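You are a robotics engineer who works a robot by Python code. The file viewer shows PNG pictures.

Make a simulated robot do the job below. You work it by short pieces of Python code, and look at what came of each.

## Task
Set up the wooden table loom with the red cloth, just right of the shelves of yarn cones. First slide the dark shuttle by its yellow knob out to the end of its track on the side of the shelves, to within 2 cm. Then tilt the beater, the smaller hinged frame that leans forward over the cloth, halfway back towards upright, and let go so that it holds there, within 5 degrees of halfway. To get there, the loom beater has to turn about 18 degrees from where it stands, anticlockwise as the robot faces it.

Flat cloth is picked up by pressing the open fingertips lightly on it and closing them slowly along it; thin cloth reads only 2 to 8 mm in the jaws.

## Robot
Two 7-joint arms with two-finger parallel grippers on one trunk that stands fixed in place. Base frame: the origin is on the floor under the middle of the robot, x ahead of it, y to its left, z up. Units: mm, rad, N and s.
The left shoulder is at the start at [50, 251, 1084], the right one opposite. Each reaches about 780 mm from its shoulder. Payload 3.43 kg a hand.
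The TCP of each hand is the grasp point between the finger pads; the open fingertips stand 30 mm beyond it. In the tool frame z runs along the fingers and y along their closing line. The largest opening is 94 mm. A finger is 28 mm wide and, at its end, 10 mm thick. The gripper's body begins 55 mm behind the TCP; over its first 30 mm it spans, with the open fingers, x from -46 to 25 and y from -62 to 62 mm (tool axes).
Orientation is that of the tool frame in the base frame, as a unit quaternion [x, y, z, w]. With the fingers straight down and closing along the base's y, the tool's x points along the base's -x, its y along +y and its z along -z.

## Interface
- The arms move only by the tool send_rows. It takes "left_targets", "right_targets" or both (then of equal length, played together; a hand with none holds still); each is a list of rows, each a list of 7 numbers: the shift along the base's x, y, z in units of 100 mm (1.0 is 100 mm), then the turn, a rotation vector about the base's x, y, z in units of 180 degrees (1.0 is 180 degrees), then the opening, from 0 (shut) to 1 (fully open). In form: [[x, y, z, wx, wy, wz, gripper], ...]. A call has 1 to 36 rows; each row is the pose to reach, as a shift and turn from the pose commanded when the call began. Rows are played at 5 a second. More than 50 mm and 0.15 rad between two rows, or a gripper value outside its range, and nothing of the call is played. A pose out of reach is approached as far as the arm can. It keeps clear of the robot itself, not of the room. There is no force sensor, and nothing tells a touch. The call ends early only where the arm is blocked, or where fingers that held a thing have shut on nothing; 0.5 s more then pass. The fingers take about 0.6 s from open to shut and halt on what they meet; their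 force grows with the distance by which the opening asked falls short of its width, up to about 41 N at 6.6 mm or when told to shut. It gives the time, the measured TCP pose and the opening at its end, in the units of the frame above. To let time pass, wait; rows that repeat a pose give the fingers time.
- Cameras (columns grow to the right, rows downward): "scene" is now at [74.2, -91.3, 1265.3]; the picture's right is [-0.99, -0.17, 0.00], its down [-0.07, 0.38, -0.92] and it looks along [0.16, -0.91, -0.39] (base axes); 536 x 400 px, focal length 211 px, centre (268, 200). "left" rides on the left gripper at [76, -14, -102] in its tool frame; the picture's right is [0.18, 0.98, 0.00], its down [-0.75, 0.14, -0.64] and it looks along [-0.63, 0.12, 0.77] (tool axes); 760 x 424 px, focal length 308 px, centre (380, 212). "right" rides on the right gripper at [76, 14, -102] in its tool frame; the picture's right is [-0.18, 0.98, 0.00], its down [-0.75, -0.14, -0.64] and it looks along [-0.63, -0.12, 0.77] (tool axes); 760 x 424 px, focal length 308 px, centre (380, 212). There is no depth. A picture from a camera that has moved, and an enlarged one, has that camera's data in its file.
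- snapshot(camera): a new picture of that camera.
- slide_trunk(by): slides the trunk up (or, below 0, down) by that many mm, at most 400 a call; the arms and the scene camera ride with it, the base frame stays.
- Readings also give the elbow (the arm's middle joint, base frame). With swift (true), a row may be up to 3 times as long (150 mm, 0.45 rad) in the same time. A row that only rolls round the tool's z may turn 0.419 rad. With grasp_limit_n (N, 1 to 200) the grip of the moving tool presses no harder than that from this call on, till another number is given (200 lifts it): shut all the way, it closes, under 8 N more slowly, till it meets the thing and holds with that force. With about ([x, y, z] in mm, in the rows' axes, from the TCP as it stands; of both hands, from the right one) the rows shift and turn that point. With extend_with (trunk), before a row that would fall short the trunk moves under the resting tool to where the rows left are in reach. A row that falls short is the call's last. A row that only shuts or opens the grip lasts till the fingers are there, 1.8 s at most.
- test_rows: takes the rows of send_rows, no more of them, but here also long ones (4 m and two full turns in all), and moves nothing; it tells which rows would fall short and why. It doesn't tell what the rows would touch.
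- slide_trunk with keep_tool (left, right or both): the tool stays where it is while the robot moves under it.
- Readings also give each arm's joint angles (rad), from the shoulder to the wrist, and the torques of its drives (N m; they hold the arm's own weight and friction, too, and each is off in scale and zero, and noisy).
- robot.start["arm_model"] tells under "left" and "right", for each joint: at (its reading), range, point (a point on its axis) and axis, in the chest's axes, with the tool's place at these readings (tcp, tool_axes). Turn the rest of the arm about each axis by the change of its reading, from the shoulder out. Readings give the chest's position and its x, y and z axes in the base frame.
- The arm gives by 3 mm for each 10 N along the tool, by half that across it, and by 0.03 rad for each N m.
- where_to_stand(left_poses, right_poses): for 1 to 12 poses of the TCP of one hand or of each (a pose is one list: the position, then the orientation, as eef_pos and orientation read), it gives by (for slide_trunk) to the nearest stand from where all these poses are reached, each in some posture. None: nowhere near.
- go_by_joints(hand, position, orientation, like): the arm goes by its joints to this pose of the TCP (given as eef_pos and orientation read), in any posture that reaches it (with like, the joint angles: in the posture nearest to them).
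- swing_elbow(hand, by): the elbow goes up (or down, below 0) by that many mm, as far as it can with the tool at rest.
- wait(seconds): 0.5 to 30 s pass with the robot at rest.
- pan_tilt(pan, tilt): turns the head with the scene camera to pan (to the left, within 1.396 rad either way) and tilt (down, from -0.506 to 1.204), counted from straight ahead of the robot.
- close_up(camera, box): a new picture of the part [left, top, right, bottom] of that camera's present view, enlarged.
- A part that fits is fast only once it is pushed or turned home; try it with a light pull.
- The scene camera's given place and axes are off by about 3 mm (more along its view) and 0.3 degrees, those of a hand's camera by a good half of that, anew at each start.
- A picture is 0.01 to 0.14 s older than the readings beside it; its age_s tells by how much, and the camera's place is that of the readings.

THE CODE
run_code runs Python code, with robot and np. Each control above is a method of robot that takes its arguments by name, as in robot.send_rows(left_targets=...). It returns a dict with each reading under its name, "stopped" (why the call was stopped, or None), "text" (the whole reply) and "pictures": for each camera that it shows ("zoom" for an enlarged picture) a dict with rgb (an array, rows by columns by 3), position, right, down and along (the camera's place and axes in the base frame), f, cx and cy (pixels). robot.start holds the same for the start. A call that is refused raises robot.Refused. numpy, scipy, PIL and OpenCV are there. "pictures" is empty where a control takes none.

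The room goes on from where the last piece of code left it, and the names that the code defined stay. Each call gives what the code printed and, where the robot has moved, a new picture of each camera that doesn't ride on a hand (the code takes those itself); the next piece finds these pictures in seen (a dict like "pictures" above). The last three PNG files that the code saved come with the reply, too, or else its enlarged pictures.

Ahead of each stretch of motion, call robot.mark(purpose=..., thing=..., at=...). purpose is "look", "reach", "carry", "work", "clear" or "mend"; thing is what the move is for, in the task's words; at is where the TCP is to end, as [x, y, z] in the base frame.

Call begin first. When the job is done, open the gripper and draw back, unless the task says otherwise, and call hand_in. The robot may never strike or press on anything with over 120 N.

Request:
begin()

```text
The code runs in /workdir/runs/start0.
clock: 0.0
left_eef_pos: [340.7, -23.7, 1172.7]
left_orientation: [-0.001, 1.0, 0.0, -0.001]
left_gripper_width: 94.0
left_joint angles: [2.105, 0.01, -1.25, 1.316, 2.051, -1.977, 1.497]
left_joint torques: [11.09, 4.24, 3.69, -1.66, 0.05, 0.01, -0.05]
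left_elbow: [303.7, 236.7, 1239.0]
right_eef_pos: [265.0, -382.8, 1116.7]
right_orientation: [-0.001, 1.0, 0.0, 0.0]
right_gripper_width: 94.0
right_joint angles: [0.272, 1.951, 0.346, 2.059, -0.915, 1.901, -2.527]
right_joint torques: [2.9, 10.1, 5.85, -3.98, 0.02, 0.02, 0.03]
right_elbow: [39.0, -524.1, 1203.8]
trunk travel left (down, up): [-299.0, 132.0]
chest position: [0.0, -0.7, 1084.2]
chest axes: [[1.0, 0.0004, 0.0], [-0.0004, 1.0, 0.0], [0.0, 0.0, 1.0]]
head pan, tilt: [-1.4, 0.396]
at 0 s; pictures: scene
```

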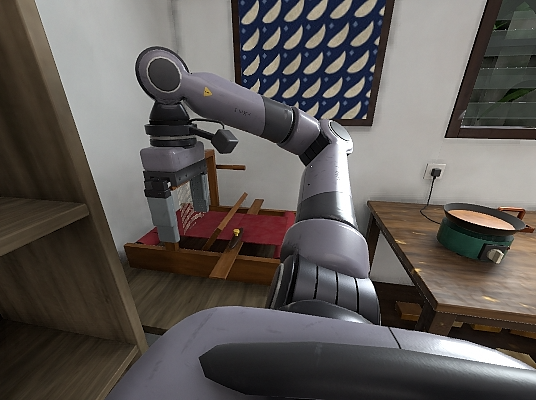

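```python
from PIL import Image
import json
print(robot.start.keys())
print(robot.start['arm_model'])
def save(p,name,scale=1):
    im=Image.fromarray(p['rgb'])
    if scale!=1: im=im.resize((im.width*scale,im.height*scale),Image.LANCZOS)
    im.save(name)
def info(p): return {k:(np.round(v,4).tolist() if not isinstance(v,(str,dict)) else v) for k,v in p.items() if k!='rgb'}
S0=robot.snapshot(camera='scene')['pictures']['scene']
R0=robot.snapshot(camera='right')['pictures']['right']
L0=robot.snapshot(camera='left')['pictures']['left']
Z0=robot.close_up(camera='scene',box=[110,140,310,290])['pictures']['zoom']
for p in (S0,R0,L0,Z0): print(info(p),p['rgb'].shape)
save(R0,'r0.png');save(L0,'l0.png');save(Z0,'z0.png')
```

```text
dict_keys(['stopped', 'text', 'clock', 'left_eef_pos', 'left_orientation', 'left_gripper_width', 'left_joint angles', 'left_joint torques', 'left_elbow', 'right_eef_pos', 'right_orientation', 'right_gripper_width', 'right_joint angles', 'right_joint torques', 'right_elbow', 'trunk travel left (down, up)', 'chest position', 'chest axes', 'head pan, tilt', 'pictures', 'arm_model'])
{'left': {'at': [2.10469, 0.00977, -1.24983, 1.31598, 2.05006, -1.97816, 1.49662], 'range': [[-1.15192, 2.96706], [-0.40143, 2.56563], [-2.56563, 2.56563], [0.03491, 2.51327], [-2.86234, 2.86234], [-2.00713, 2.00713], [-3.00197, 3.00197]], 'point': [[50.0, 186.7, 0.0], [50.0, 251.1, 0.0], [126.9, 252.0, 45.4], [303.1, 235.1, 157.0], [326.9, 155.7, 201.9], [340.5, -23.7, 279.4], [340.5, -23.6, 224.4]], 'axis': [[0.0, -1.0, 0.0], [-0.5089, 0.0, 0.8608], [-0.8608, -0.0098, -0.5089], [0.4856, -0.3155, -0.8153], [-0.0693, 0.9158, -0.3957], [-0.9972, -0.0751, 0.0009], [0.0009, -0.0005, 1.0]], 'slides': [False, False, False, False, False, False, False], 'tcp': [340.3, -23.6, 89.4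], 'tool_axes': [[-1.0, -0.001, 0.0009], [-0.001, 1.0, 0.0005], [-0.0009, 0.0005, -1.0]]}, 'right': {'at': [0.2721, 1.9518, 0.34592, 2.05879, -0.91525, 1.90014, -2.52654], 'range': [[-1.15192, 2.96706], [-0.40143, 2.56563], [-2.56563, 2.56563], [0.03491, 2.51327], [-2.86234, 2.86234], [-2.00713, 2.00713], [-3.00197, 3.00197]], 'point': [[50.0, -186.7, 0.0], [50.0, -251.1, 0.0], [41.1, -334.0, 32.0], [36.7, -524.9, 117.7], [113.8, -489.7, 159.1], [265.1, -382.7, 222.3], [265.1, -382.7, 167.3]], 'axis': [[0.0, -1.0, 0.0], [-0.9632, 0.0, -0.2687], [-0.0999, -0.9283, 0.3582], [-0.5613, 0.3499, 0.75], [0.7725, 0.5466, 0.3232], [-0.5775, 0.8164, -0.0002], [0.0, -0.0003, -1.0]], 'slides': [False, False, False, False, False, False, False], 'tcp': [265.1, -382.7, 32.3], 'tool_axes': [[-1.0, -0.0005, 0.0], [-0.0005, 1.0, -0.0003], [0.0, -0.0003, -1.0]]}}
{'position': [74.2, -91.3, 1265.3], 'right': [-0.9854, -0.1704, 0.0], 'down': [-0.0656, 0.3796, -0.9228], 'along': [0.1572, -0.9093, -0.3852], 'f': 210.8, 'cx': 268.0, 'cy': 200.0, 'age_s': 0.081} (400, 536, 3)
{'position': [190.7, -370.1, 1218.3], 'right': [0.1846, 0.9828, -0.0011], 'down': [0.7551, -0.1411, 0.6404], 'along': [0.6292, -0.119, -0.7681], 'f': 307.7, 'cx': 380.0, 'cy': 212.0, 'age_s': 0.087} (424, 760, 3)
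{'position': [264.0, -38.9, 1276.0], 'right': [-0.1863, 0.9825, -0.0002], 'down': [0.7532, 0.1429, 0.6422], 'along': [0.631, 0.1195, -0.7666], 'f': 307.7, 'cx': 380.0, 'cy': 212.0, 'age_s': 0.084} (424, 760, 3)
{'position': [74.2, -91.3, 1265.3], 'right': [-0.9854, -0.1704, 0.0], 'down': [-0.0656, 0.3796, -0.9228], 'along': [0.1572, -0.9093, -0.3852], 'f': 562.2, 'cx': 422.7, 'cy': 160.0, 'age_s': 0.081} (400, 536, 3)
at 0 s; pictures: r0.png, l0.png, z0.png
```

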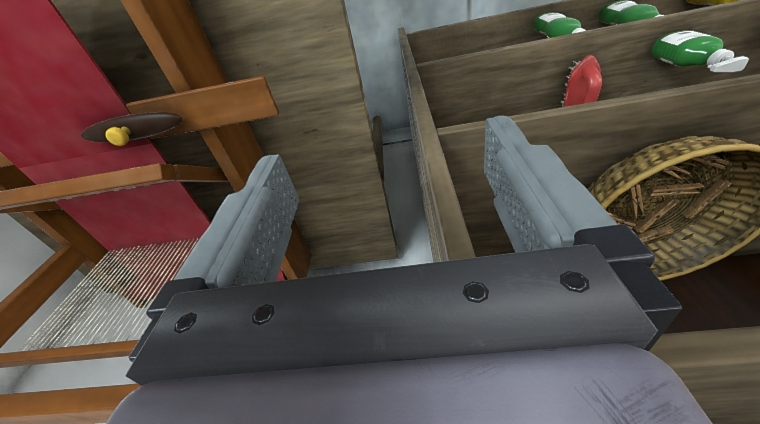

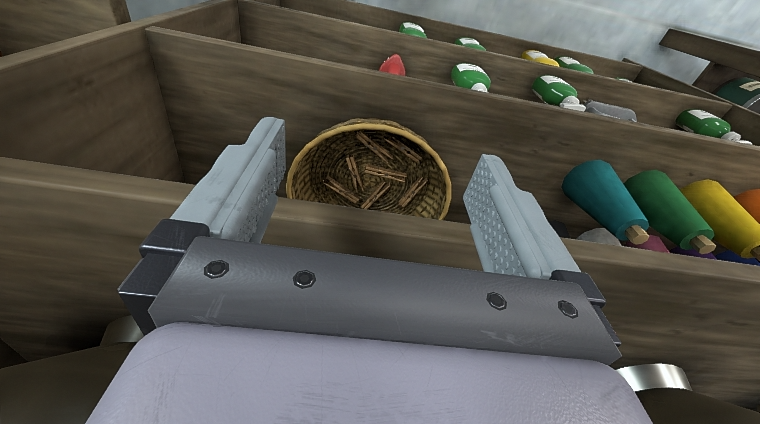

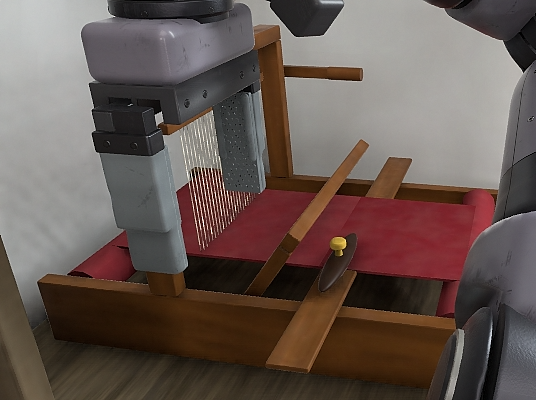

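```python
Z1=robot.close_up(camera='scene',box=[190,185,280,252])['pictures']['zoom']
Z2=robot.close_up(camera='scene',box=[180,222,270,289])['pictures']['zoom']
Z3=robot.close_up(camera='right',box=[0,50,304,220])['pictures']['zoom']
for p in (Z1,Z2,Z3): print(info(p),p['rgb'].shape)
save(Z1,'z1.png',2);save(Z2,'z2.png',2);save(Z3,'z3.png',2)
```

```text
{'position': [74.2, -91.3, 1265.3], 'right': [-0.9854, -0.1704, 0.0], 'down': [-0.0656, 0.3796, -0.9228], 'along': [0.1572, -0.9093, -0.3852], 'f': 1255.7, 'cx': 464.5, 'cy': 89.8, 'age_s': 0.081} (400, 536, 3)
{'position': [74.2, -91.3, 1265.3], 'right': [-0.9854, -0.1704, 0.0], 'down': [-0.0656, 0.3796, -0.9228], 'along': [0.1572, -0.9093, -0.3852], 'f': 1255.7, 'cx': 524.1, 'cy': -130.5, 'age_s': 0.081} (400, 536, 3)
{'position': [190.7, -370.1, 1218.3], 'right': [0.1846, 0.9828, -0.0011], 'down': [0.7551, -0.1411, 0.6404], 'along': [0.6292, -0.119, -0.7681], 'f': 767.4, 'cx': 947.8, 'cy': 404.0, 'age_s': 0.087} (424, 760, 3)
at 0 s; pictures: z1.png, z2.png, z3.png
```

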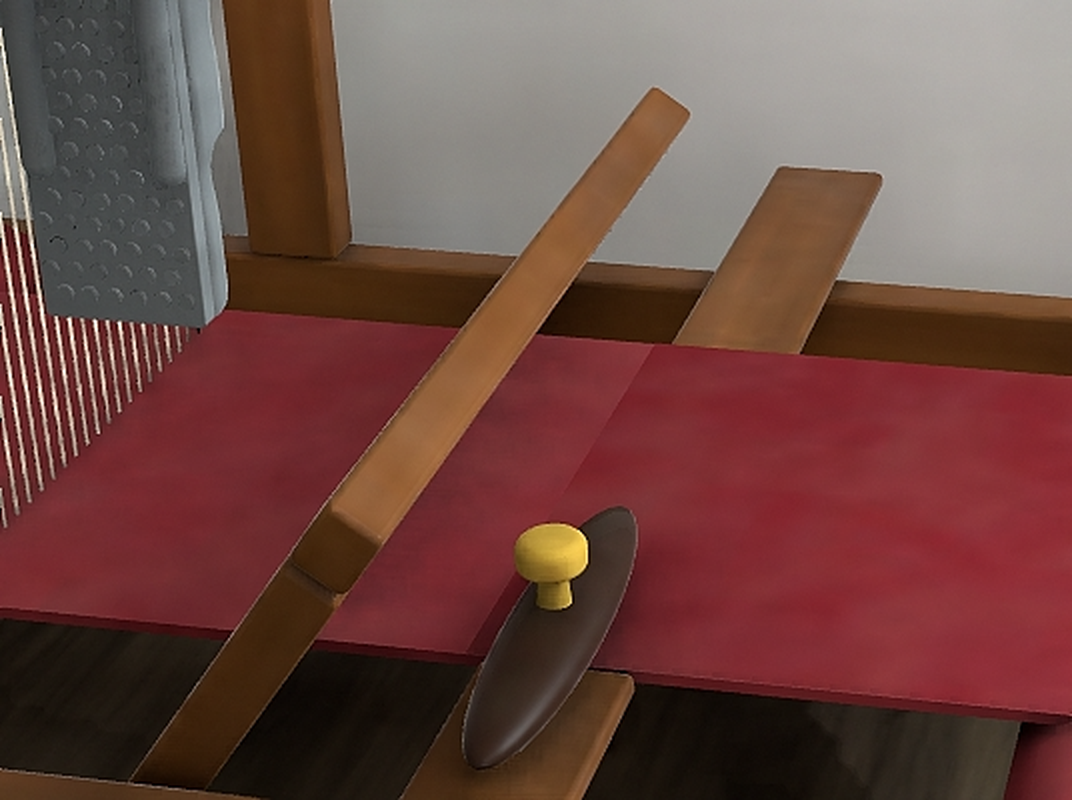

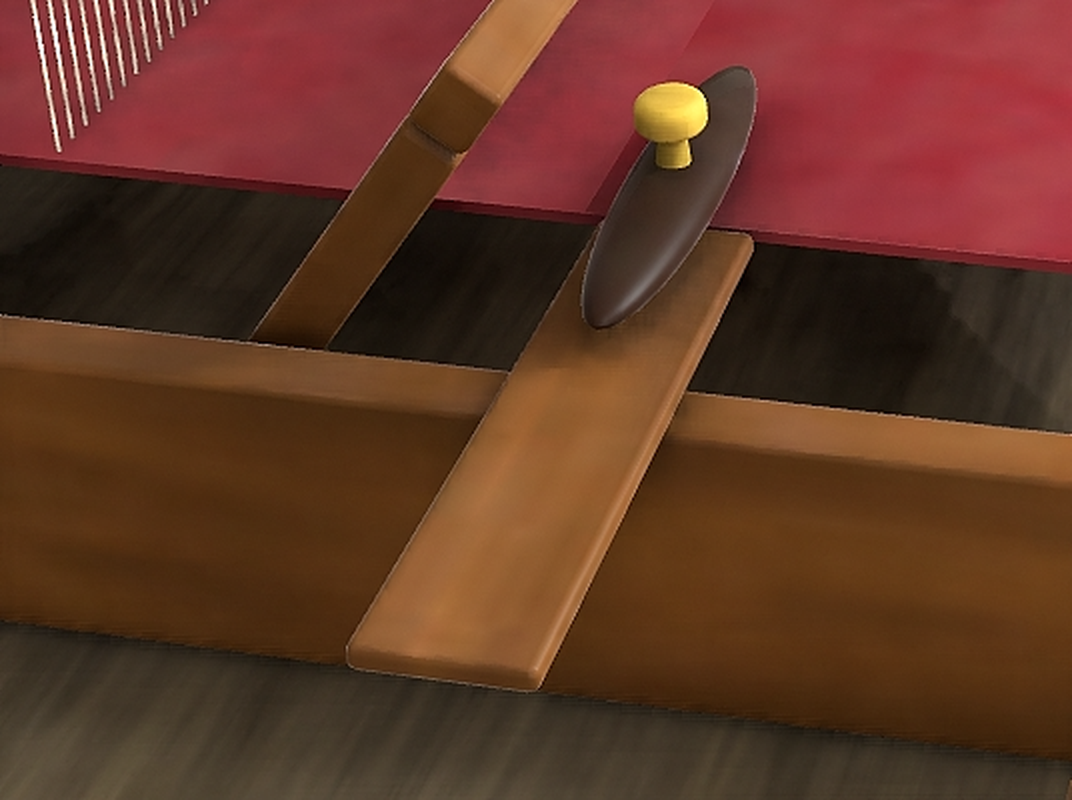

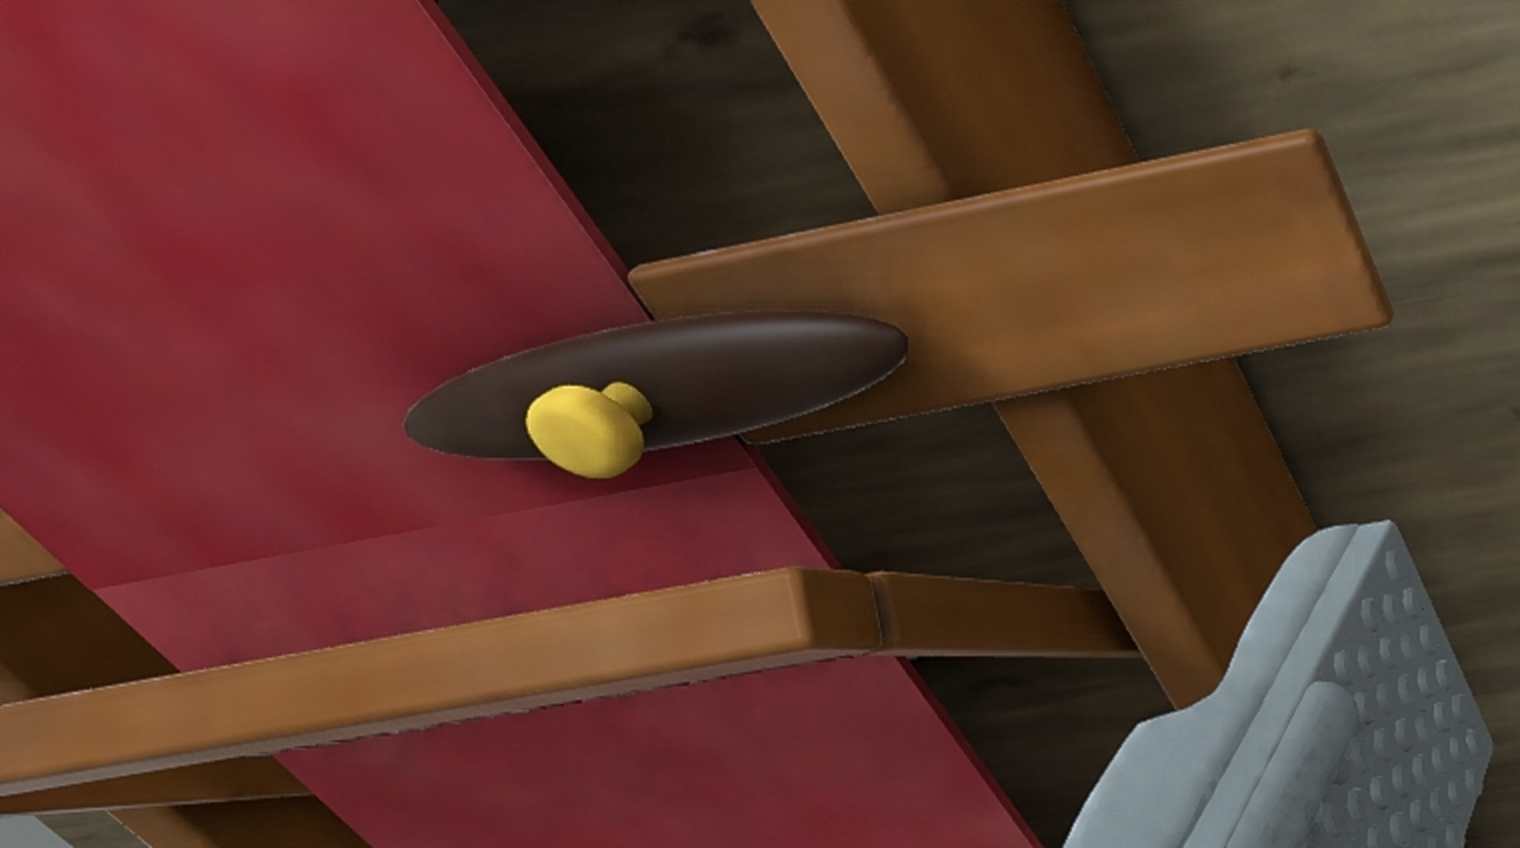

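```python
def ray(p,u,v,s=1):
    u=u/s; v=v/s
    d=np.array(p['along'])+np.array(p['right'])*(u-p['cx'])/p['f']+np.array(p['down'])*(v-p['cy'])/p['f']
    return np.array(p['position'],float),d/np.linalg.norm(d)
def tri(*rays):
    A=np.zeros((3,3));b=np.zeros(3)
    for o,d in rays:
        M=np.eye(3)-np.outer(d,d);A+=M;b+=M@o
    x=np.linalg.solve(A,b)
    return np.round(x,1),[round(float(np.linalg.norm(np.cross(x-o,d))),1) for o,d in rays]
def proj(p,X,s=1):
    d=np.array(X,float)-np.array(p['position'])
    z=d@np.array(p['along'])
    return np.array([p['cx']+p['f']*(d@np.array(p['right']))/z,p['cy']+p['f']*(d@np.array(p['down']))/z])*s
def onz(r,z):
    o,d=r; return np.round(o+d*(z-o[2])/d[2],1)
pts={'knobtop':((671,100),(580,434)),
'knobbase':((674,162),(630,402)),
'track-x':((540,673),(1312,135)),
'track+x':((348,650),(1388,318)),
'trackin-x':((750,236),(632,270)),
'bar top +x':((447,65),(808,647)),
'bar top -x':((500,102),(795,570)),
'bar low +x':((412,120),(880,650)),
'bar low -x':((465,153),(872,575)),
'shut near':((597,322),(908,345)),
'shut far':((742,70),(405,425)),
}
for k,(a,b) in pts.items(): print(k,*tri(ray(Z2,*a,2),ray(Z3,*b,2)))
Z4=robot.close_up(camera='right',box=[0,200,400,424])['pictures']['zoom']
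save(Z4,'z4.png',2)
Z5=robot.close_up(camera='scene',box=[0,100,268,300])['pictures']['zoom']
save(Z5,'z5.png',2)
```

```text
knobtop [ 296.6 -713.4  876.6] [0.4, 0.4]
knobbase [ 299.5 -721.   850. ] [0.3, 0.3]
track-x [ 274.3 -530.5  828.9] [1.1, 1.1]
track+x [ 321.5 -529.8  829.3] [0.1, 0.1]
trackin-x [ 273.5 -712.3  832.1] [0.0, 0.0]
bar top +x [ 343.7 -663.9  912.3] [0.7, 0.7]
bar top -x [ 328.2 -662.   903.1] [0.6, 0.6]
bar low +x [ 357.6 -666.   891.9] [1.2, 1.2]
bar low -x [ 339.2 -658.5  887.5] [1.2, 1.2]
shut near [ 299.8 -647.2  843.5] [1.2, 1.2]
shut far [ 296.9 -788.9  844. ] [0.8, 0.8]
at 0 s; pictures: z4.png, z5.png
```

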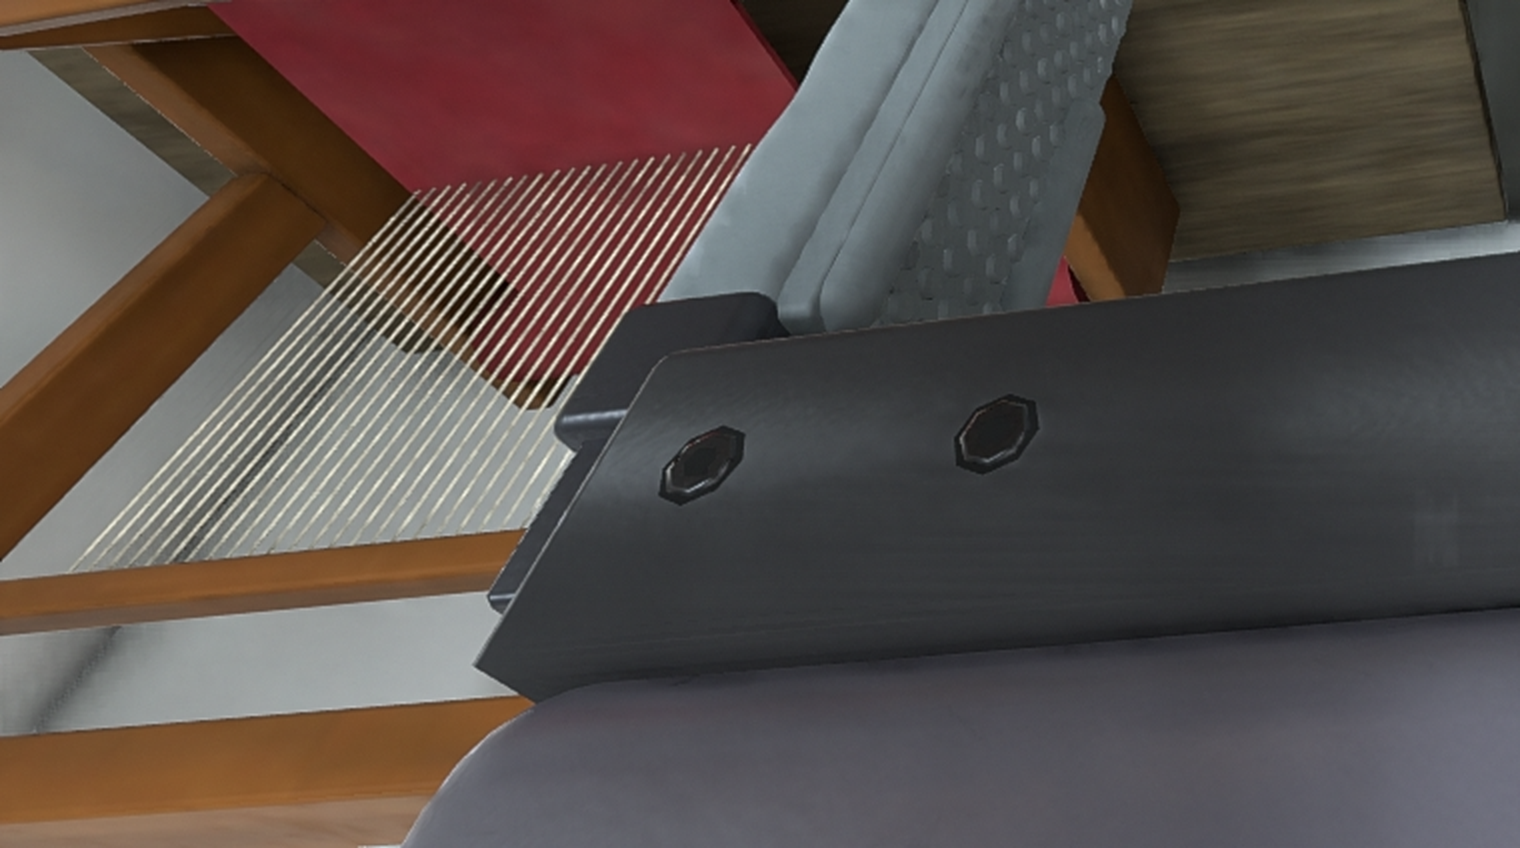

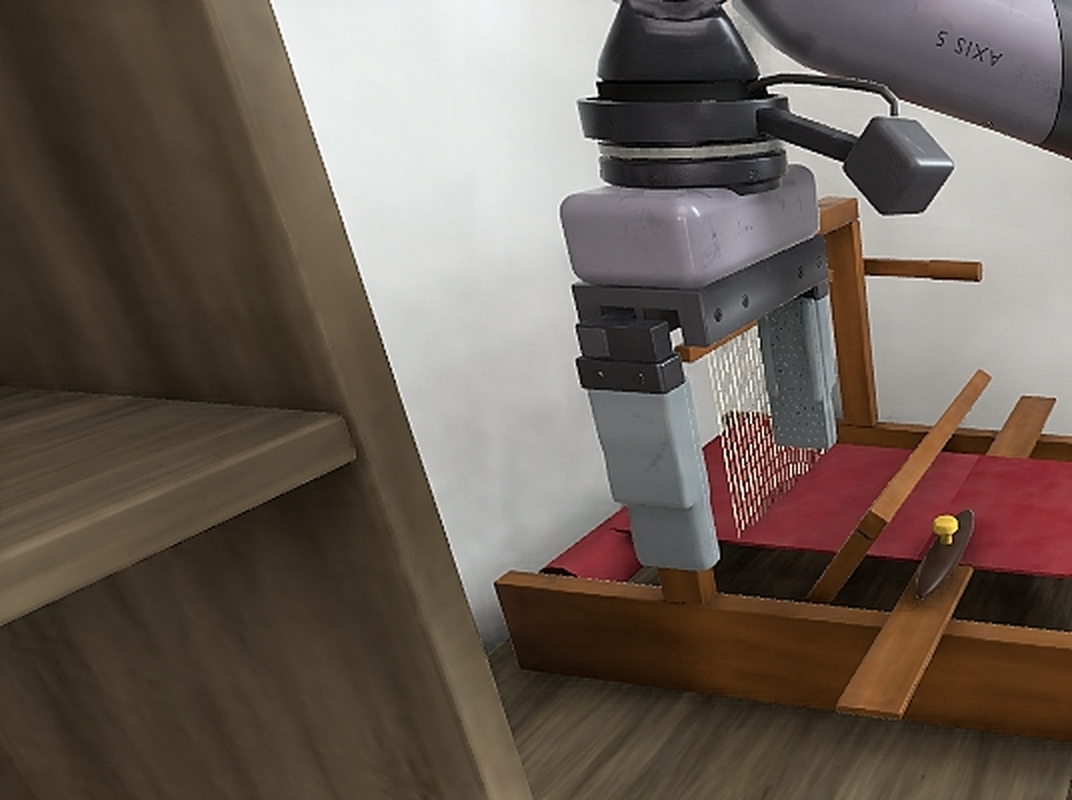

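```python
print('far track',onz(ray(Z1,780,168,2),830),onz(ray(Z1,882,175,2),830))
print('far cloth edge',onz(ray(Z1,675,345,2),832),onz(ray(Z1,802,354,2),832))
for z in (822,830):
    print(z,'rail inner',onz(ray(Z2,0,316,2),z),onz(ray(Z2,1070,433,2),z),'outer',onz(ray(Z2,0,360,2),z),onz(ray(Z2,1070,490,2),z))
    print(z,'rail inner R',onz(ray(Z3,752,0,2),z),onz(ray(Z3,1175,708,2),z))
    print(z,'post',onz(ray(Z5,665,600,2),z),onz(ray(Z5,703,604,2),z),onz(ray(Z5,716,595,2),z))
    print(z,'far post',onz(ray(Z1,250,252,2),z),onz(ray(Z1,335,258,2),z))
def ony(r,y):
    o,d=r; return np.round(o+d*(y-o[1])/d[1],1)
print('leg edge +x',ony(ray(Z2,405,125,2),-662),ony(ray(Z2,252,338,2),-662))
print('leg edge -x',ony(ray(Z2,455,165,2),-662),ony(ray(Z2,327,347,2),-662))
print('leg R +x',ony(ray(Z3,885,655,2),-662),ony(ray(Z3,1140,655,2),-662))
print('leg R -x',ony(ray(Z3,885,572,2),-662),ony(ray(Z3,1105,590,2),-662))
print('bar far',onz(ray(Z1,654,87,2),913),onz(ray(Z1,690,113,2),902))
print('lever',ony(ray(Z5,980,270,2),-1050),ony(ray(Z5,858,198,2),-1040))
from scipy.spatial.transform import Rotation as Rot
print(robot.test_rows(right_targets=[[0.33,-3.33,-1.6,0,0,0,0.6],[0.33,-3.33,-2.3,0,0,0,0.6],[0.33,-2.0,-2.3,0,0,0,0.6]])['text'])
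```

```text
far track [  321.  -1120.8   830. ] [  273.7 -1120.6   830. ]
far cloth edge [ 319.6 -933.7  832. ] [ 269.5 -934.5  832. ]
822 rail inner [ 485.  -648.7  822. ] [ 164.6 -649.3  822. ] outer [ 473.3 -629.2  822. ] [ 160.7 -625.9  822. ]
822 rail inner R [ 224.5 -648.9  822. ] [ 432.3 -649.8  822. ]
822 post [ 527.1 -632.2  822. ] [ 491.3 -632.6  822. ] [ 487.4 -646.5  822. ]
822 far post [  528.2 -1008.8   822. ] [  489.9 -1009.1   822. ]
830 rail inner [ 477.6 -638.7  830. ] [ 162.9 -639.2  830. ] outer [ 466.1 -619.5  830. ] [ 159.2 -616.2  830. ]
830 rail inner R [ 223.8 -643.3  830. ] [ 427.4 -644.2  830. ]
830 post [ 519.  -622.5  830. ] [ 483.8 -622.8  830. ] [ 480.  -636.5  830. ]
830 far post [ 520.  -992.2  830. ] [ 482.4 -992.5  830. ]
leg edge +x [ 356.6 -662.   892.7] [ 413.  -662.   813.6]
leg edge -x [ 342.9 -662.   881.1] [ 389.3 -662.   813.3]
leg R +x [ 358.5 -662.   895.7] [ 420.3 -662.   806.1]
leg R -x [ 344.2 -662.   878.8] [ 396.6 -662.   804.2]
bar far [ 342.6 -998.8  913. ] [  328.7 -1000.9   902. ]
lever [  351.7 -1050.   1019.9] [  493.5 -1040.   1102.5]
right hand would fall short: row 1, 2, 3 (row 1: joint 6, 7 at its end (1 is at the shoulder); short by 205.0 mm and 0.0 rad; another posture of the arm reaches the last pose; with extend_with the robot looks for a place from which the rows are in reach)
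at 0 s; pictures: scene
```

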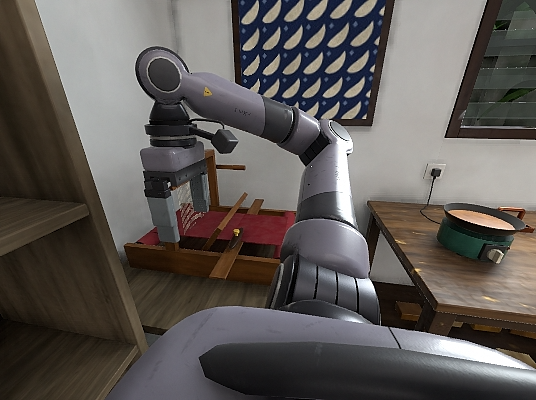

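```python
AM=robot.start['arm_model']['right']
def fk(q,chest=np.array([0,-0.7,1084.2])):
    R=np.eye(3);t=np.zeros(3);P=[]
    for i in range(7):
        p=np.array(AM['point'][i]);a=np.array(AM['axis'][i]);a=a/np.linalg.norm(a)
        P.append(R@p+t+chest)
        Ri=Rot.from_rotvec(a*(q[i]-AM['at'][i])).as_matrix()
        t=R@(p-Ri@p)+t;R=R@Ri
    return R@np.array(AM['tcp'])+t+chest,R@np.array(AM['tool_axes']).T,np.array(P)
P0=np.array(robot.start['right_eef_pos']);Q0=Rot.from_quat(robot.start['right_orientation'])
DOWN=Rot.from_quat([0,1,0,0])
def ori(yaw,tilt=0,tx=0): # tilt>0: fingers point toward +x ; tx>0: fingers point toward -y
    return Rot.from_euler('y',-tilt,degrees=True)*Rot.from_euler('x',-tx,degrees=True)*Rot.from_euler('z',yaw,degrees=True)*DOWN
def row(P,Q,g,Pc,Qc):
    return list((np.array(P)-Pc)/100)+list((Q*Qc.inv()).as_rotvec()/np.pi)+[g]
for yaw,tilt,tx in [(0,20,0),(0,35,0),(-20,20,0),(-30,25,0),(-45,20,0),(-60,20,0),(-90,0,0),(-90,20,0),(-90,20,20),(-135,10,0),(-175,0,0)]:
    Q=ori(yaw,tilt,tx); z=Q.apply([0,0,1]); K=np.array([298,-716,870])
    G=K-z*17
    rows=[row(G-z*80,Q,.6,P0,Q0),row(G,Q,.6,P0,Q0),row(G+[0,130,0],Q,.6,P0,Q0)]
    print(yaw,tilt,tx,np.round(z,2),robot.test_rows(right_targets=rows)['text'])
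```

```text
0 20 0 [ 0.34  0.   -0.94] right hand would fall short: row 1, 2, 3 (row 1: joint 6, 7 at its end (1 is at the shoulder); short by 204.0 mm and 0.192 rad; another posture of the arm reaches the last pose; with extend_with the robot looks for a place from which the rows are in reach)
0 35 0 [ 0.57  0.   -0.82] right hand would fall short: row 1, 2, 3 (row 1: joint 7 at its end (1 is at the shoulder); short by 218.0 mm and 0.367 rad; another posture of the arm reaches the last pose; with extend_with the robot looks for a place from which the rows are in reach)
-20 20 0 [ 0.34  0.   -0.94] right hand would fall short: row 1, 2, 3 (row 1: joint 7 at its end (1 is at the shoulder); short by 156.0 mm and 0.209 rad; another posture of the arm reaches the last pose; with extend_with the robot looks for a place from which the rows are in reach)
-30 25 0 [ 0.42  0.   -0.91] right hand would fall short: row 1, 2, 3 (row 1: joint 7 at its end (1 is at the shoulder); short by 112.0 mm and 0.209 rad; another posture of the arm reaches the last pose; with extend_with the robot looks for a place from which the rows are in reach)
-45 20 0 [ 0.34 -0.   -0.94] every row is in reach
-60 20 0 [ 0.34 -0.   -0.94] every row is in reach
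-90 0 0 [ 0.  0. -1.] every row is in reach
-90 20 0 [ 0.34  0.   -0.94] every row is in reach
-90 20 20 [ 0.32 -0.34 -0.88] every row is in reach
-135 10 0 [ 0.17  0.   -0.98] every row is in reach
-175 0 0 [ 0.  0. -1.] every row is in reach
at 0 s; pictures: scene
```

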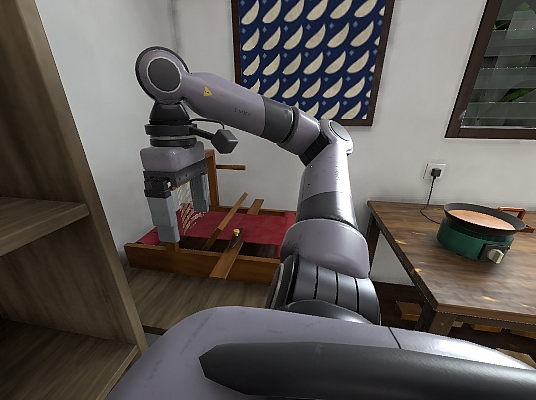

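```python
def prof(n,a=0.25):
    t=np.arange(1,n+1)/n; v=1/(1-a)
    return np.where(t<a,v*t*t/(2*a),np.where(t>1-a,1-v*(1-t)**2/(2*a),v*(t-a/2)))
Pc=P0.copy();Qc=Q0
def send(poses,test=False,**kw):
    global Pc,Qc,last
    rows=[row(P,Q,g,Pc,Qc) for P,Q,g in poses]
    if test: return robot.test_rows(right_targets=rows)['text']
    r=robot.send_rows(right_targets=rows,**kw); last=r
    Pc=np.array(poses[-1][0],float);Qc=poses[-1][1]
    print('stopped',r['stopped'])
    for k in ('clock','right_eef_pos','right_orientation','right_gripper_width','right_joint angles','right_joint torques','right_elbow','chest position'): print(k,r[k])
    return r
PRE=np.array([298,-716,945.])
path=[]
for s in prof(28,0.2):
    P=P0+(PRE-P0)*s; P[2]=P0[2]+(PRE[2]-P0[2])*s**1.4
    path.append((P,ori(-179*s),1-0.45*s))
t=send(path,test=True);print(t)
if 'every row' in t:
    robot.mark(purpose='reach',thing='yellow knob of the shuttle',at=[298,-716,887])
    send(path)
    R1=robot.snapshot(camera='right')['pictures']['right'];print(info(R1))
    save(R1,'r1.png',2)
```

```text
every row is in reach
stopped None
clock 5.9
right_eef_pos [298.5, -716.6, 943.6]
right_orientation [1.0, 0.007, 0.0, 0.002]
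right_gripper_width 52.9
right_joint angles [-0.115, 1.929, -0.356, 1.033, -1.014, 1.375, -0.651]
right_joint torques [4.1, 19.67, 5.48, -3.5, -0.09, -0.15, 0.09]
right_elbow [81.3, -532.3, 1179.2]
chest position [0.0, -0.7, 1084.3]
{'position': [375.6, -728.3, 1047.3], 'right': [-0.1692, -0.9856, 0.0016], 'down': [-0.756, 0.1308, 0.6414], 'along': [-0.6323, 0.1073, -0.7673], 'f': 307.7, 'cx': 380.0, 'cy': 212.0, 'age_s': 0.067}
at 6 s; pictures: scene, r1.png
```

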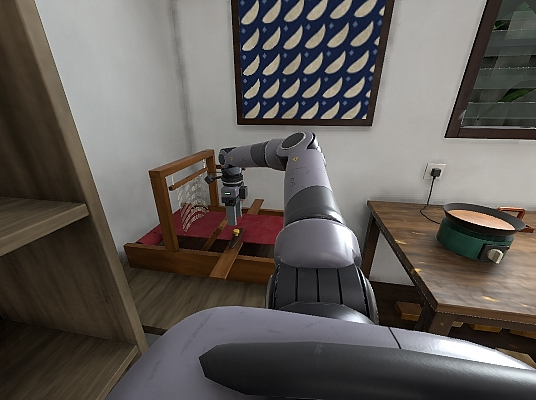

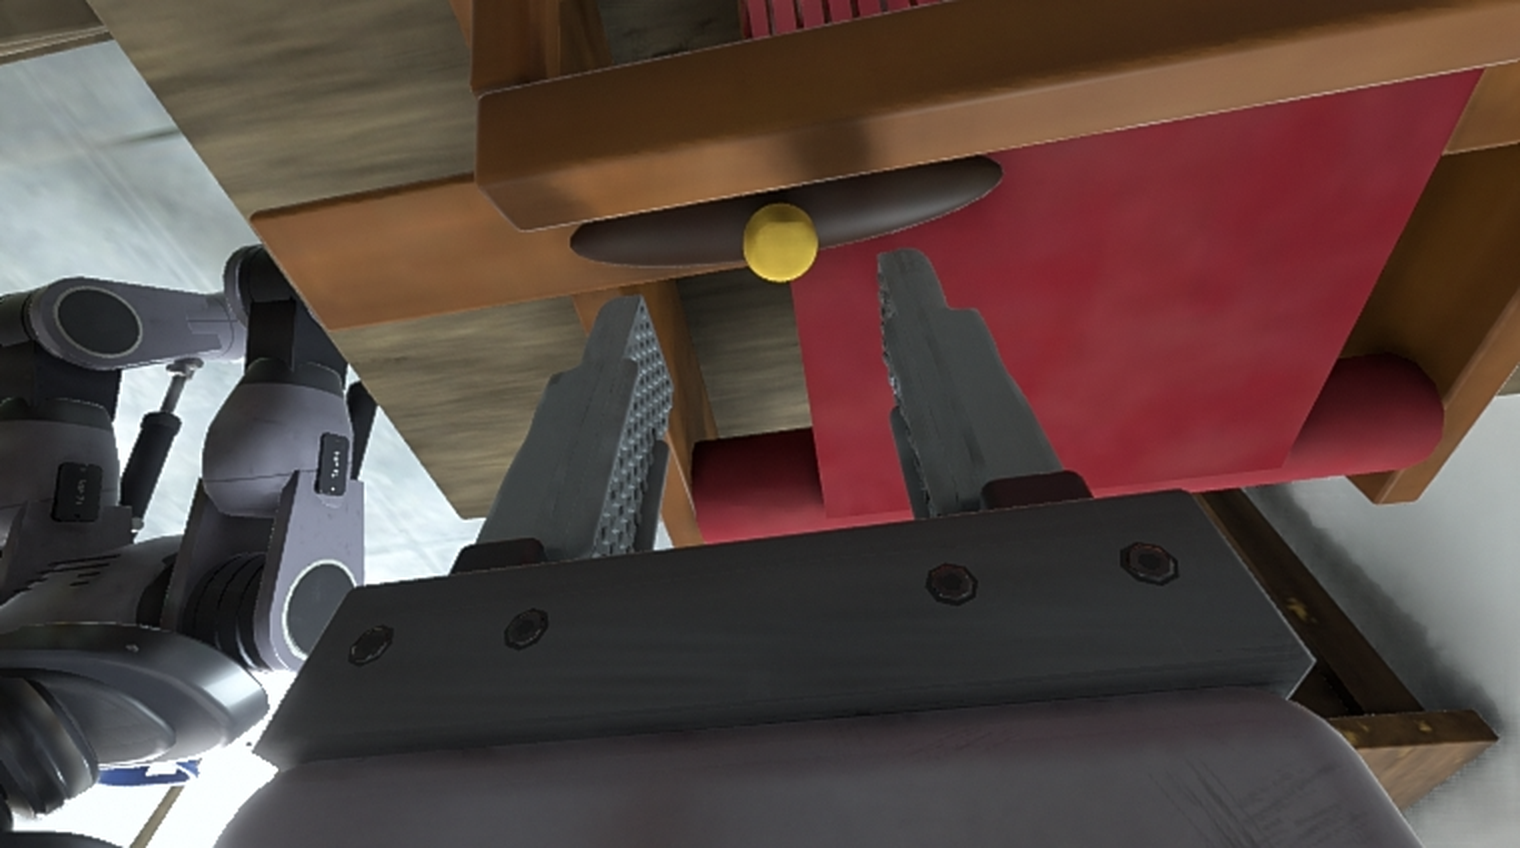

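```python
import cv2
def yellow(p):
    h=cv2.cvtColor(p['rgb'],cv2.COLOR_RGB2HSV)
    m=((h[...,0]>20)&(h[...,0]<35)&(h[...,1]>120)&(h[...,2]>90)).astype(np.uint8)
    n,l,st,c=cv2.connectedComponentsWithStats(m);i=1+np.argmax(st[1:,4]);return st[i],c[i]
print(yellow(R1),yellow(Z2),yellow(Z3))
print('head centre',tri(ray(R1,780.5,242,2),ray(Z2,671,112,2),ray(Z3,585,431.5,2)))
print('head centre hand only',tri(ray(R1,780.5,242,2),ray(Z3,585,431.5,2)))
print('track+x',tri(ray(R1,250,215,2),ray(Z2,346,650,2),ray(Z3,1392,320,2)))
print('track-x',tri(ray(R1,328,331,2),ray(Z2,540,673,2),ray(Z3,1315,135,2)))
print('bar top+x',tri(ray(R1,476,182,2),ray(Z2,447,65,2),ray(Z3,808,647,2)))
print('bar top-x',tri(ray(R1,520,232,2),ray(Z2,500,102,2),ray(Z3,795,570,2)))
print('bar low+x',tri(ray(R1,478,95,2),ray(Z2,412,120,2),ray(Z3,880,650,2)))
print('shut ends',onz(ray(R1,570,243,2),843),onz(ray(R1,1003,172,2),843))
print('bar edges far',onz(ray(R1,1519,60,2),901),onz(ray(R1,1500,0,2),912))
print('knob dia',73/2/307.7*np.dot(np.array([297,-715,871])-R1['position'],R1['along']))
Z6=robot.close_up(camera='right',box=[200,0,400,112])['pictures']['zoom'];save(Z6,'z6.png',2)
Z7=robot.close_up(camera='scene',box=[130,140,290,260])['pictures']['zoom'];save(Z7,'z7.png',2)
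```

```text
(array([372, 104,  37,  37, 983], dtype=int32), array([389.40996948, 123.24109868])) (array([319,  42,  35,  42, 792], dtype=int32), array([337.46590909,  57.70707071])) (array([ 263,  191,   60,   47, 2123], dtype=int32), array([292.61563825, 213.1238813 ]))
head centre (array([ 298.8, -721. ,  867.9]), [1.0, 0.3, 0.8])
head centre hand only (array([ 298.7, -721.1,  867.8]), [0.9, 0.9])
track+x (array([ 323. , -531.1,  826.8]), [0.4, 0.9, 1.0])
track-x (array([ 274.5, -530.6,  828.2]), [0.2, 1.3, 1.5])
bar top+x (array([ 342.4, -661.6,  914.2]), [0.4, 0.7, 0.9])
bar top-x (array([ 327.4, -661.2,  903.9]), [0.8, 0.3, 1.0])
bar low+x (array([ 355.3, -661.6,  895.6]), [0.2, 1.4, 1.5])
shut ends [ 299.2 -648.6  843. ] [ 298.3 -794.9  843. ]
bar edges far [ 325.3 -879.8  901. ] [ 340.3 -859.2  912. ]
knob dia 22.11124923626909
at 6 s; pictures: z6.png, z7.png
```

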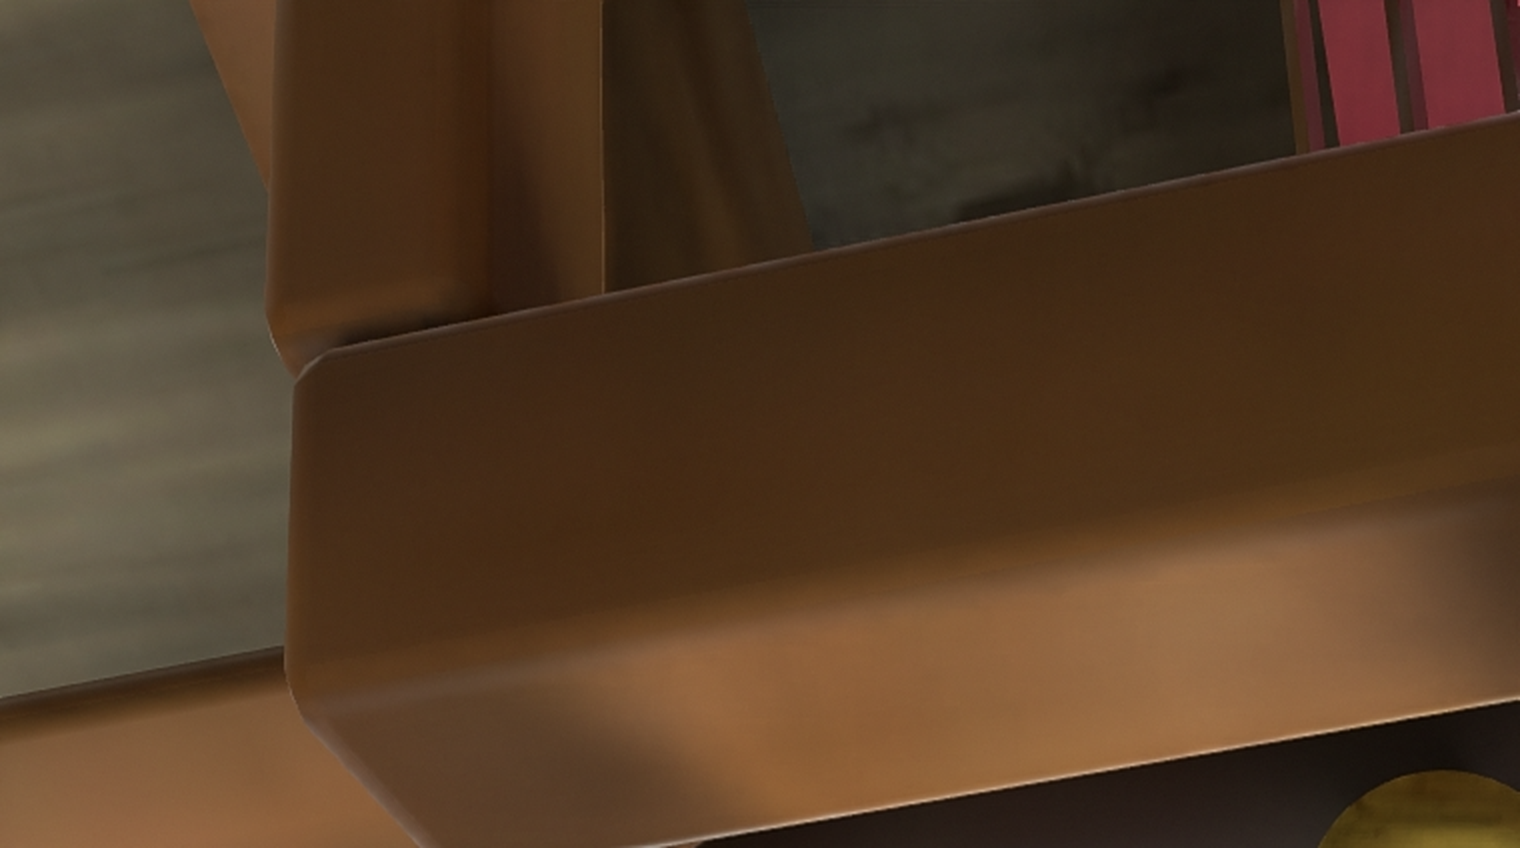

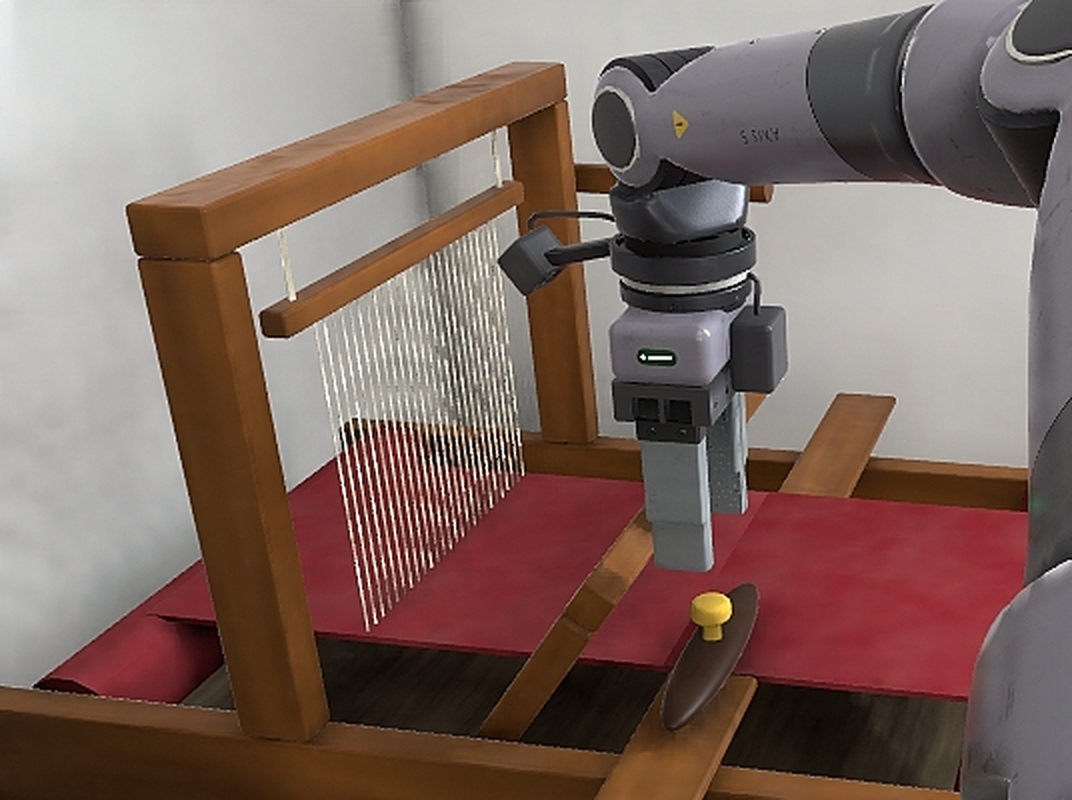

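```python
G=np.array([298.3,-720.6,887.5]);QK=ori(-179)
A=Pc.copy()
path=[(A+(G-A)*s,QK,0.55) for s in prof(6,0.3)]+[(G,QK,0.0)]
send(path,grasp_limit_n=25)
R2=robot.snapshot(camera='right')['pictures']['right'];save(R2,'r2.png',2)
Z8=robot.close_up(camera='scene',box=[180,205,290,287])['pictures']['zoom'];save(Z8,'z8.png',2)
```

```text
stopped None
clock 9.2
right_eef_pos [297.5, -719.9, 886.8]
right_orientation [1.0, 0.008, 0.0, 0.002]
right_gripper_width 20.8
right_joint angles [-0.213, 1.836, -0.312, 1.026, -1.058, 1.278, -0.649]
right_joint torques [3.78, 18.9, 5.89, -3.7, 0.03, 0.0, 0.04]
right_elbow [84.9, -539.8, 1152.5]
chest position [0.0, -0.7, 1084.3]
at 9 s; pictures: scene, r2.png, z8.png
```

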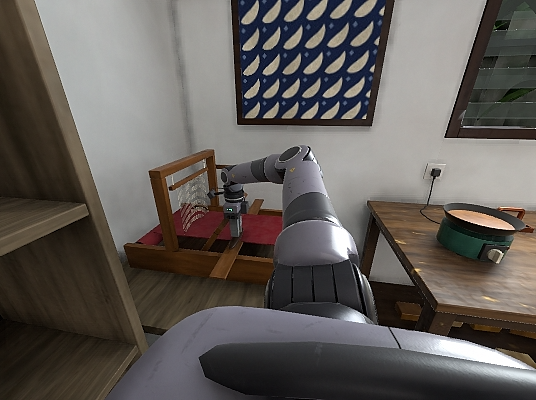

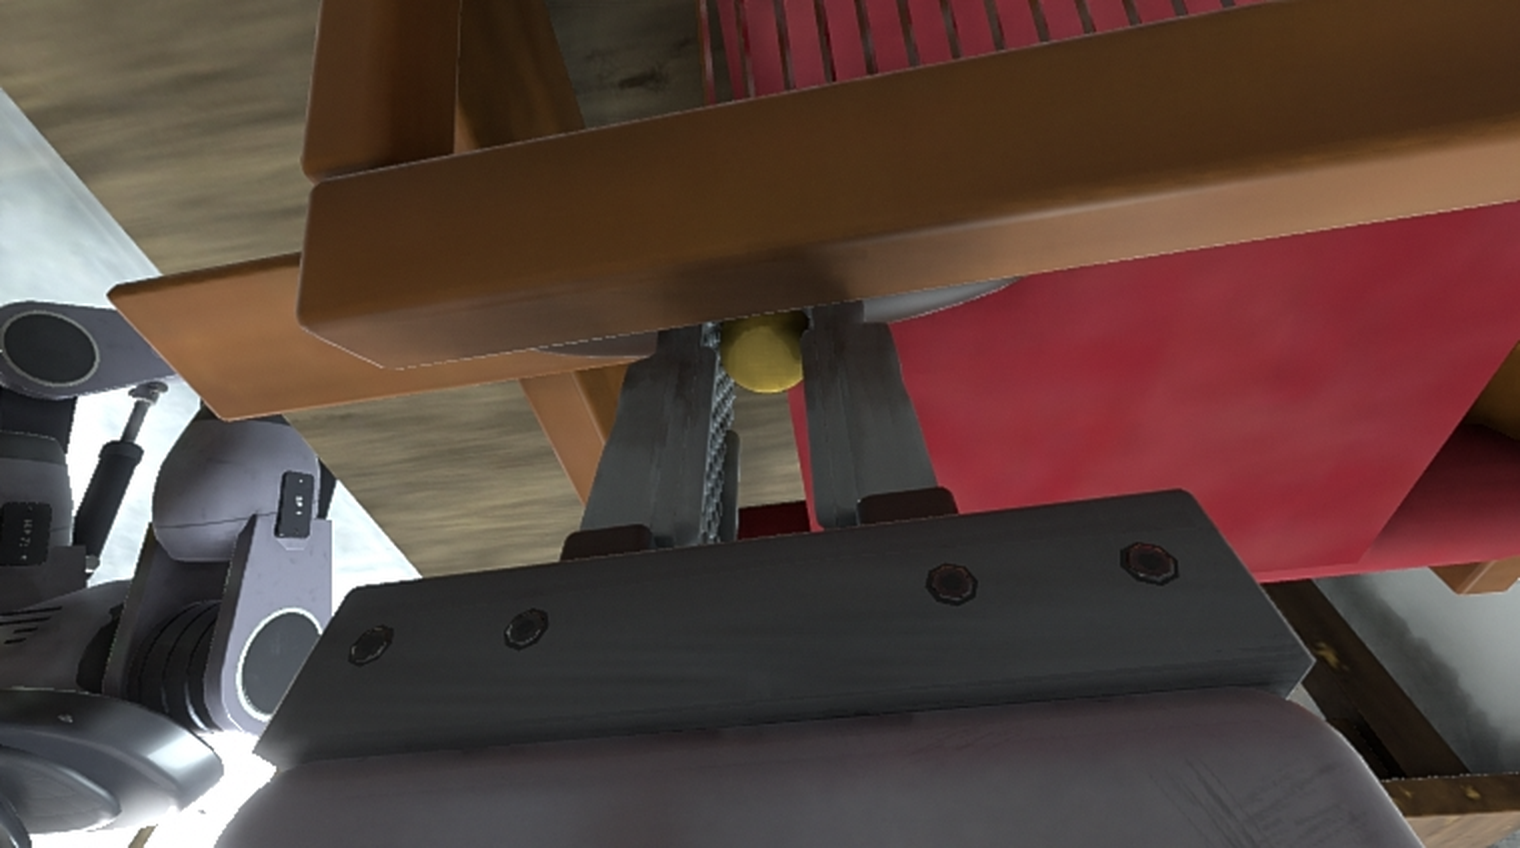

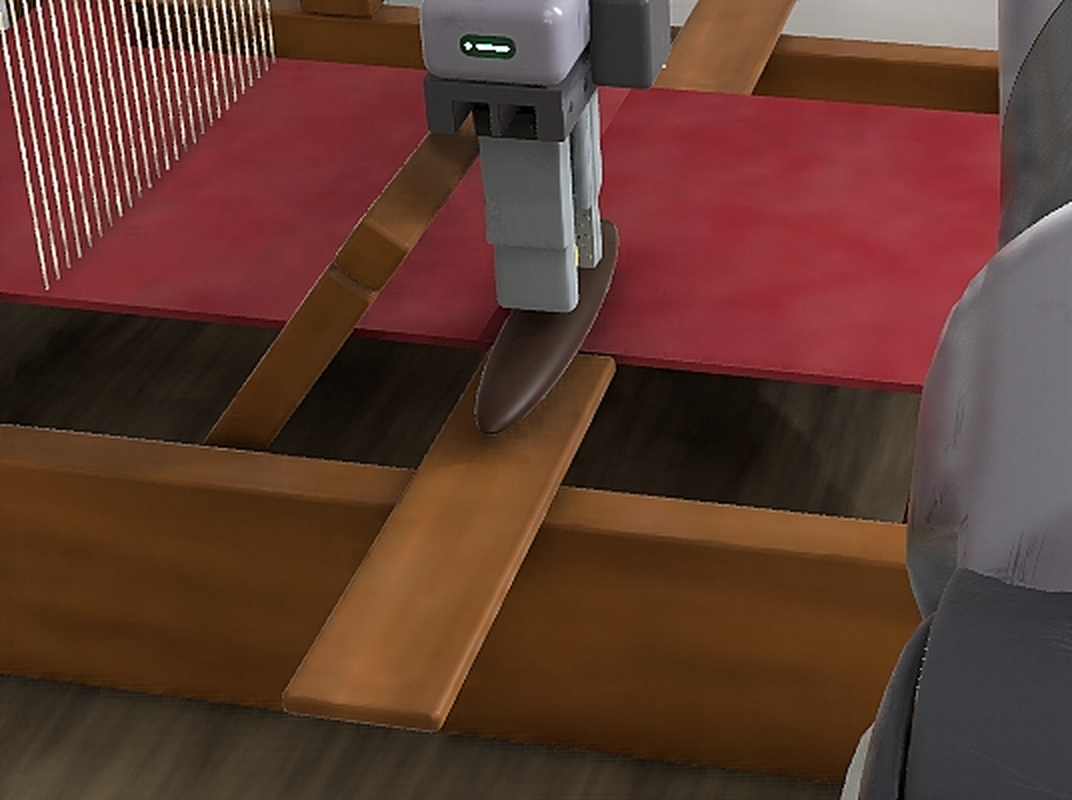

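```python
robot.mark(purpose='work',thing='shuttle, to the end of its track on the side of the shelves',at=[298.5,-610,887])
A=Pc.copy();B=A+[0.3,95,0]
send([(A+(B-A)*s,QK,0.0) for s in prof(11,0.35)])
R3=robot.snapshot(camera='right')['pictures']['right'];save(R3,'r3.png',2)
Z9=robot.close_up(camera='scene',box=[180,205,290,287])['pictures']['zoom'];save(Z9,'z9.png',2)
```

```text
stopped None
clock 11.7
right_eef_pos [298.3, -626.5, 887.4]
right_orientation [1.0, 0.007, -0.001, 0.004]
right_gripper_width 20.8
right_joint angles [0.037, 2.035, -0.634, 1.539, -1.023, 1.065, -0.351]
right_joint torques [4.47, 17.07, 7.3, -3.3, 0.35, -0.7, -0.05]
right_elbow [62.2, -522.8, 1209.4]
chest position [-0.1, -0.8, 1084.3]
at 12 s; pictures: scene, r3.png, z9.png
```

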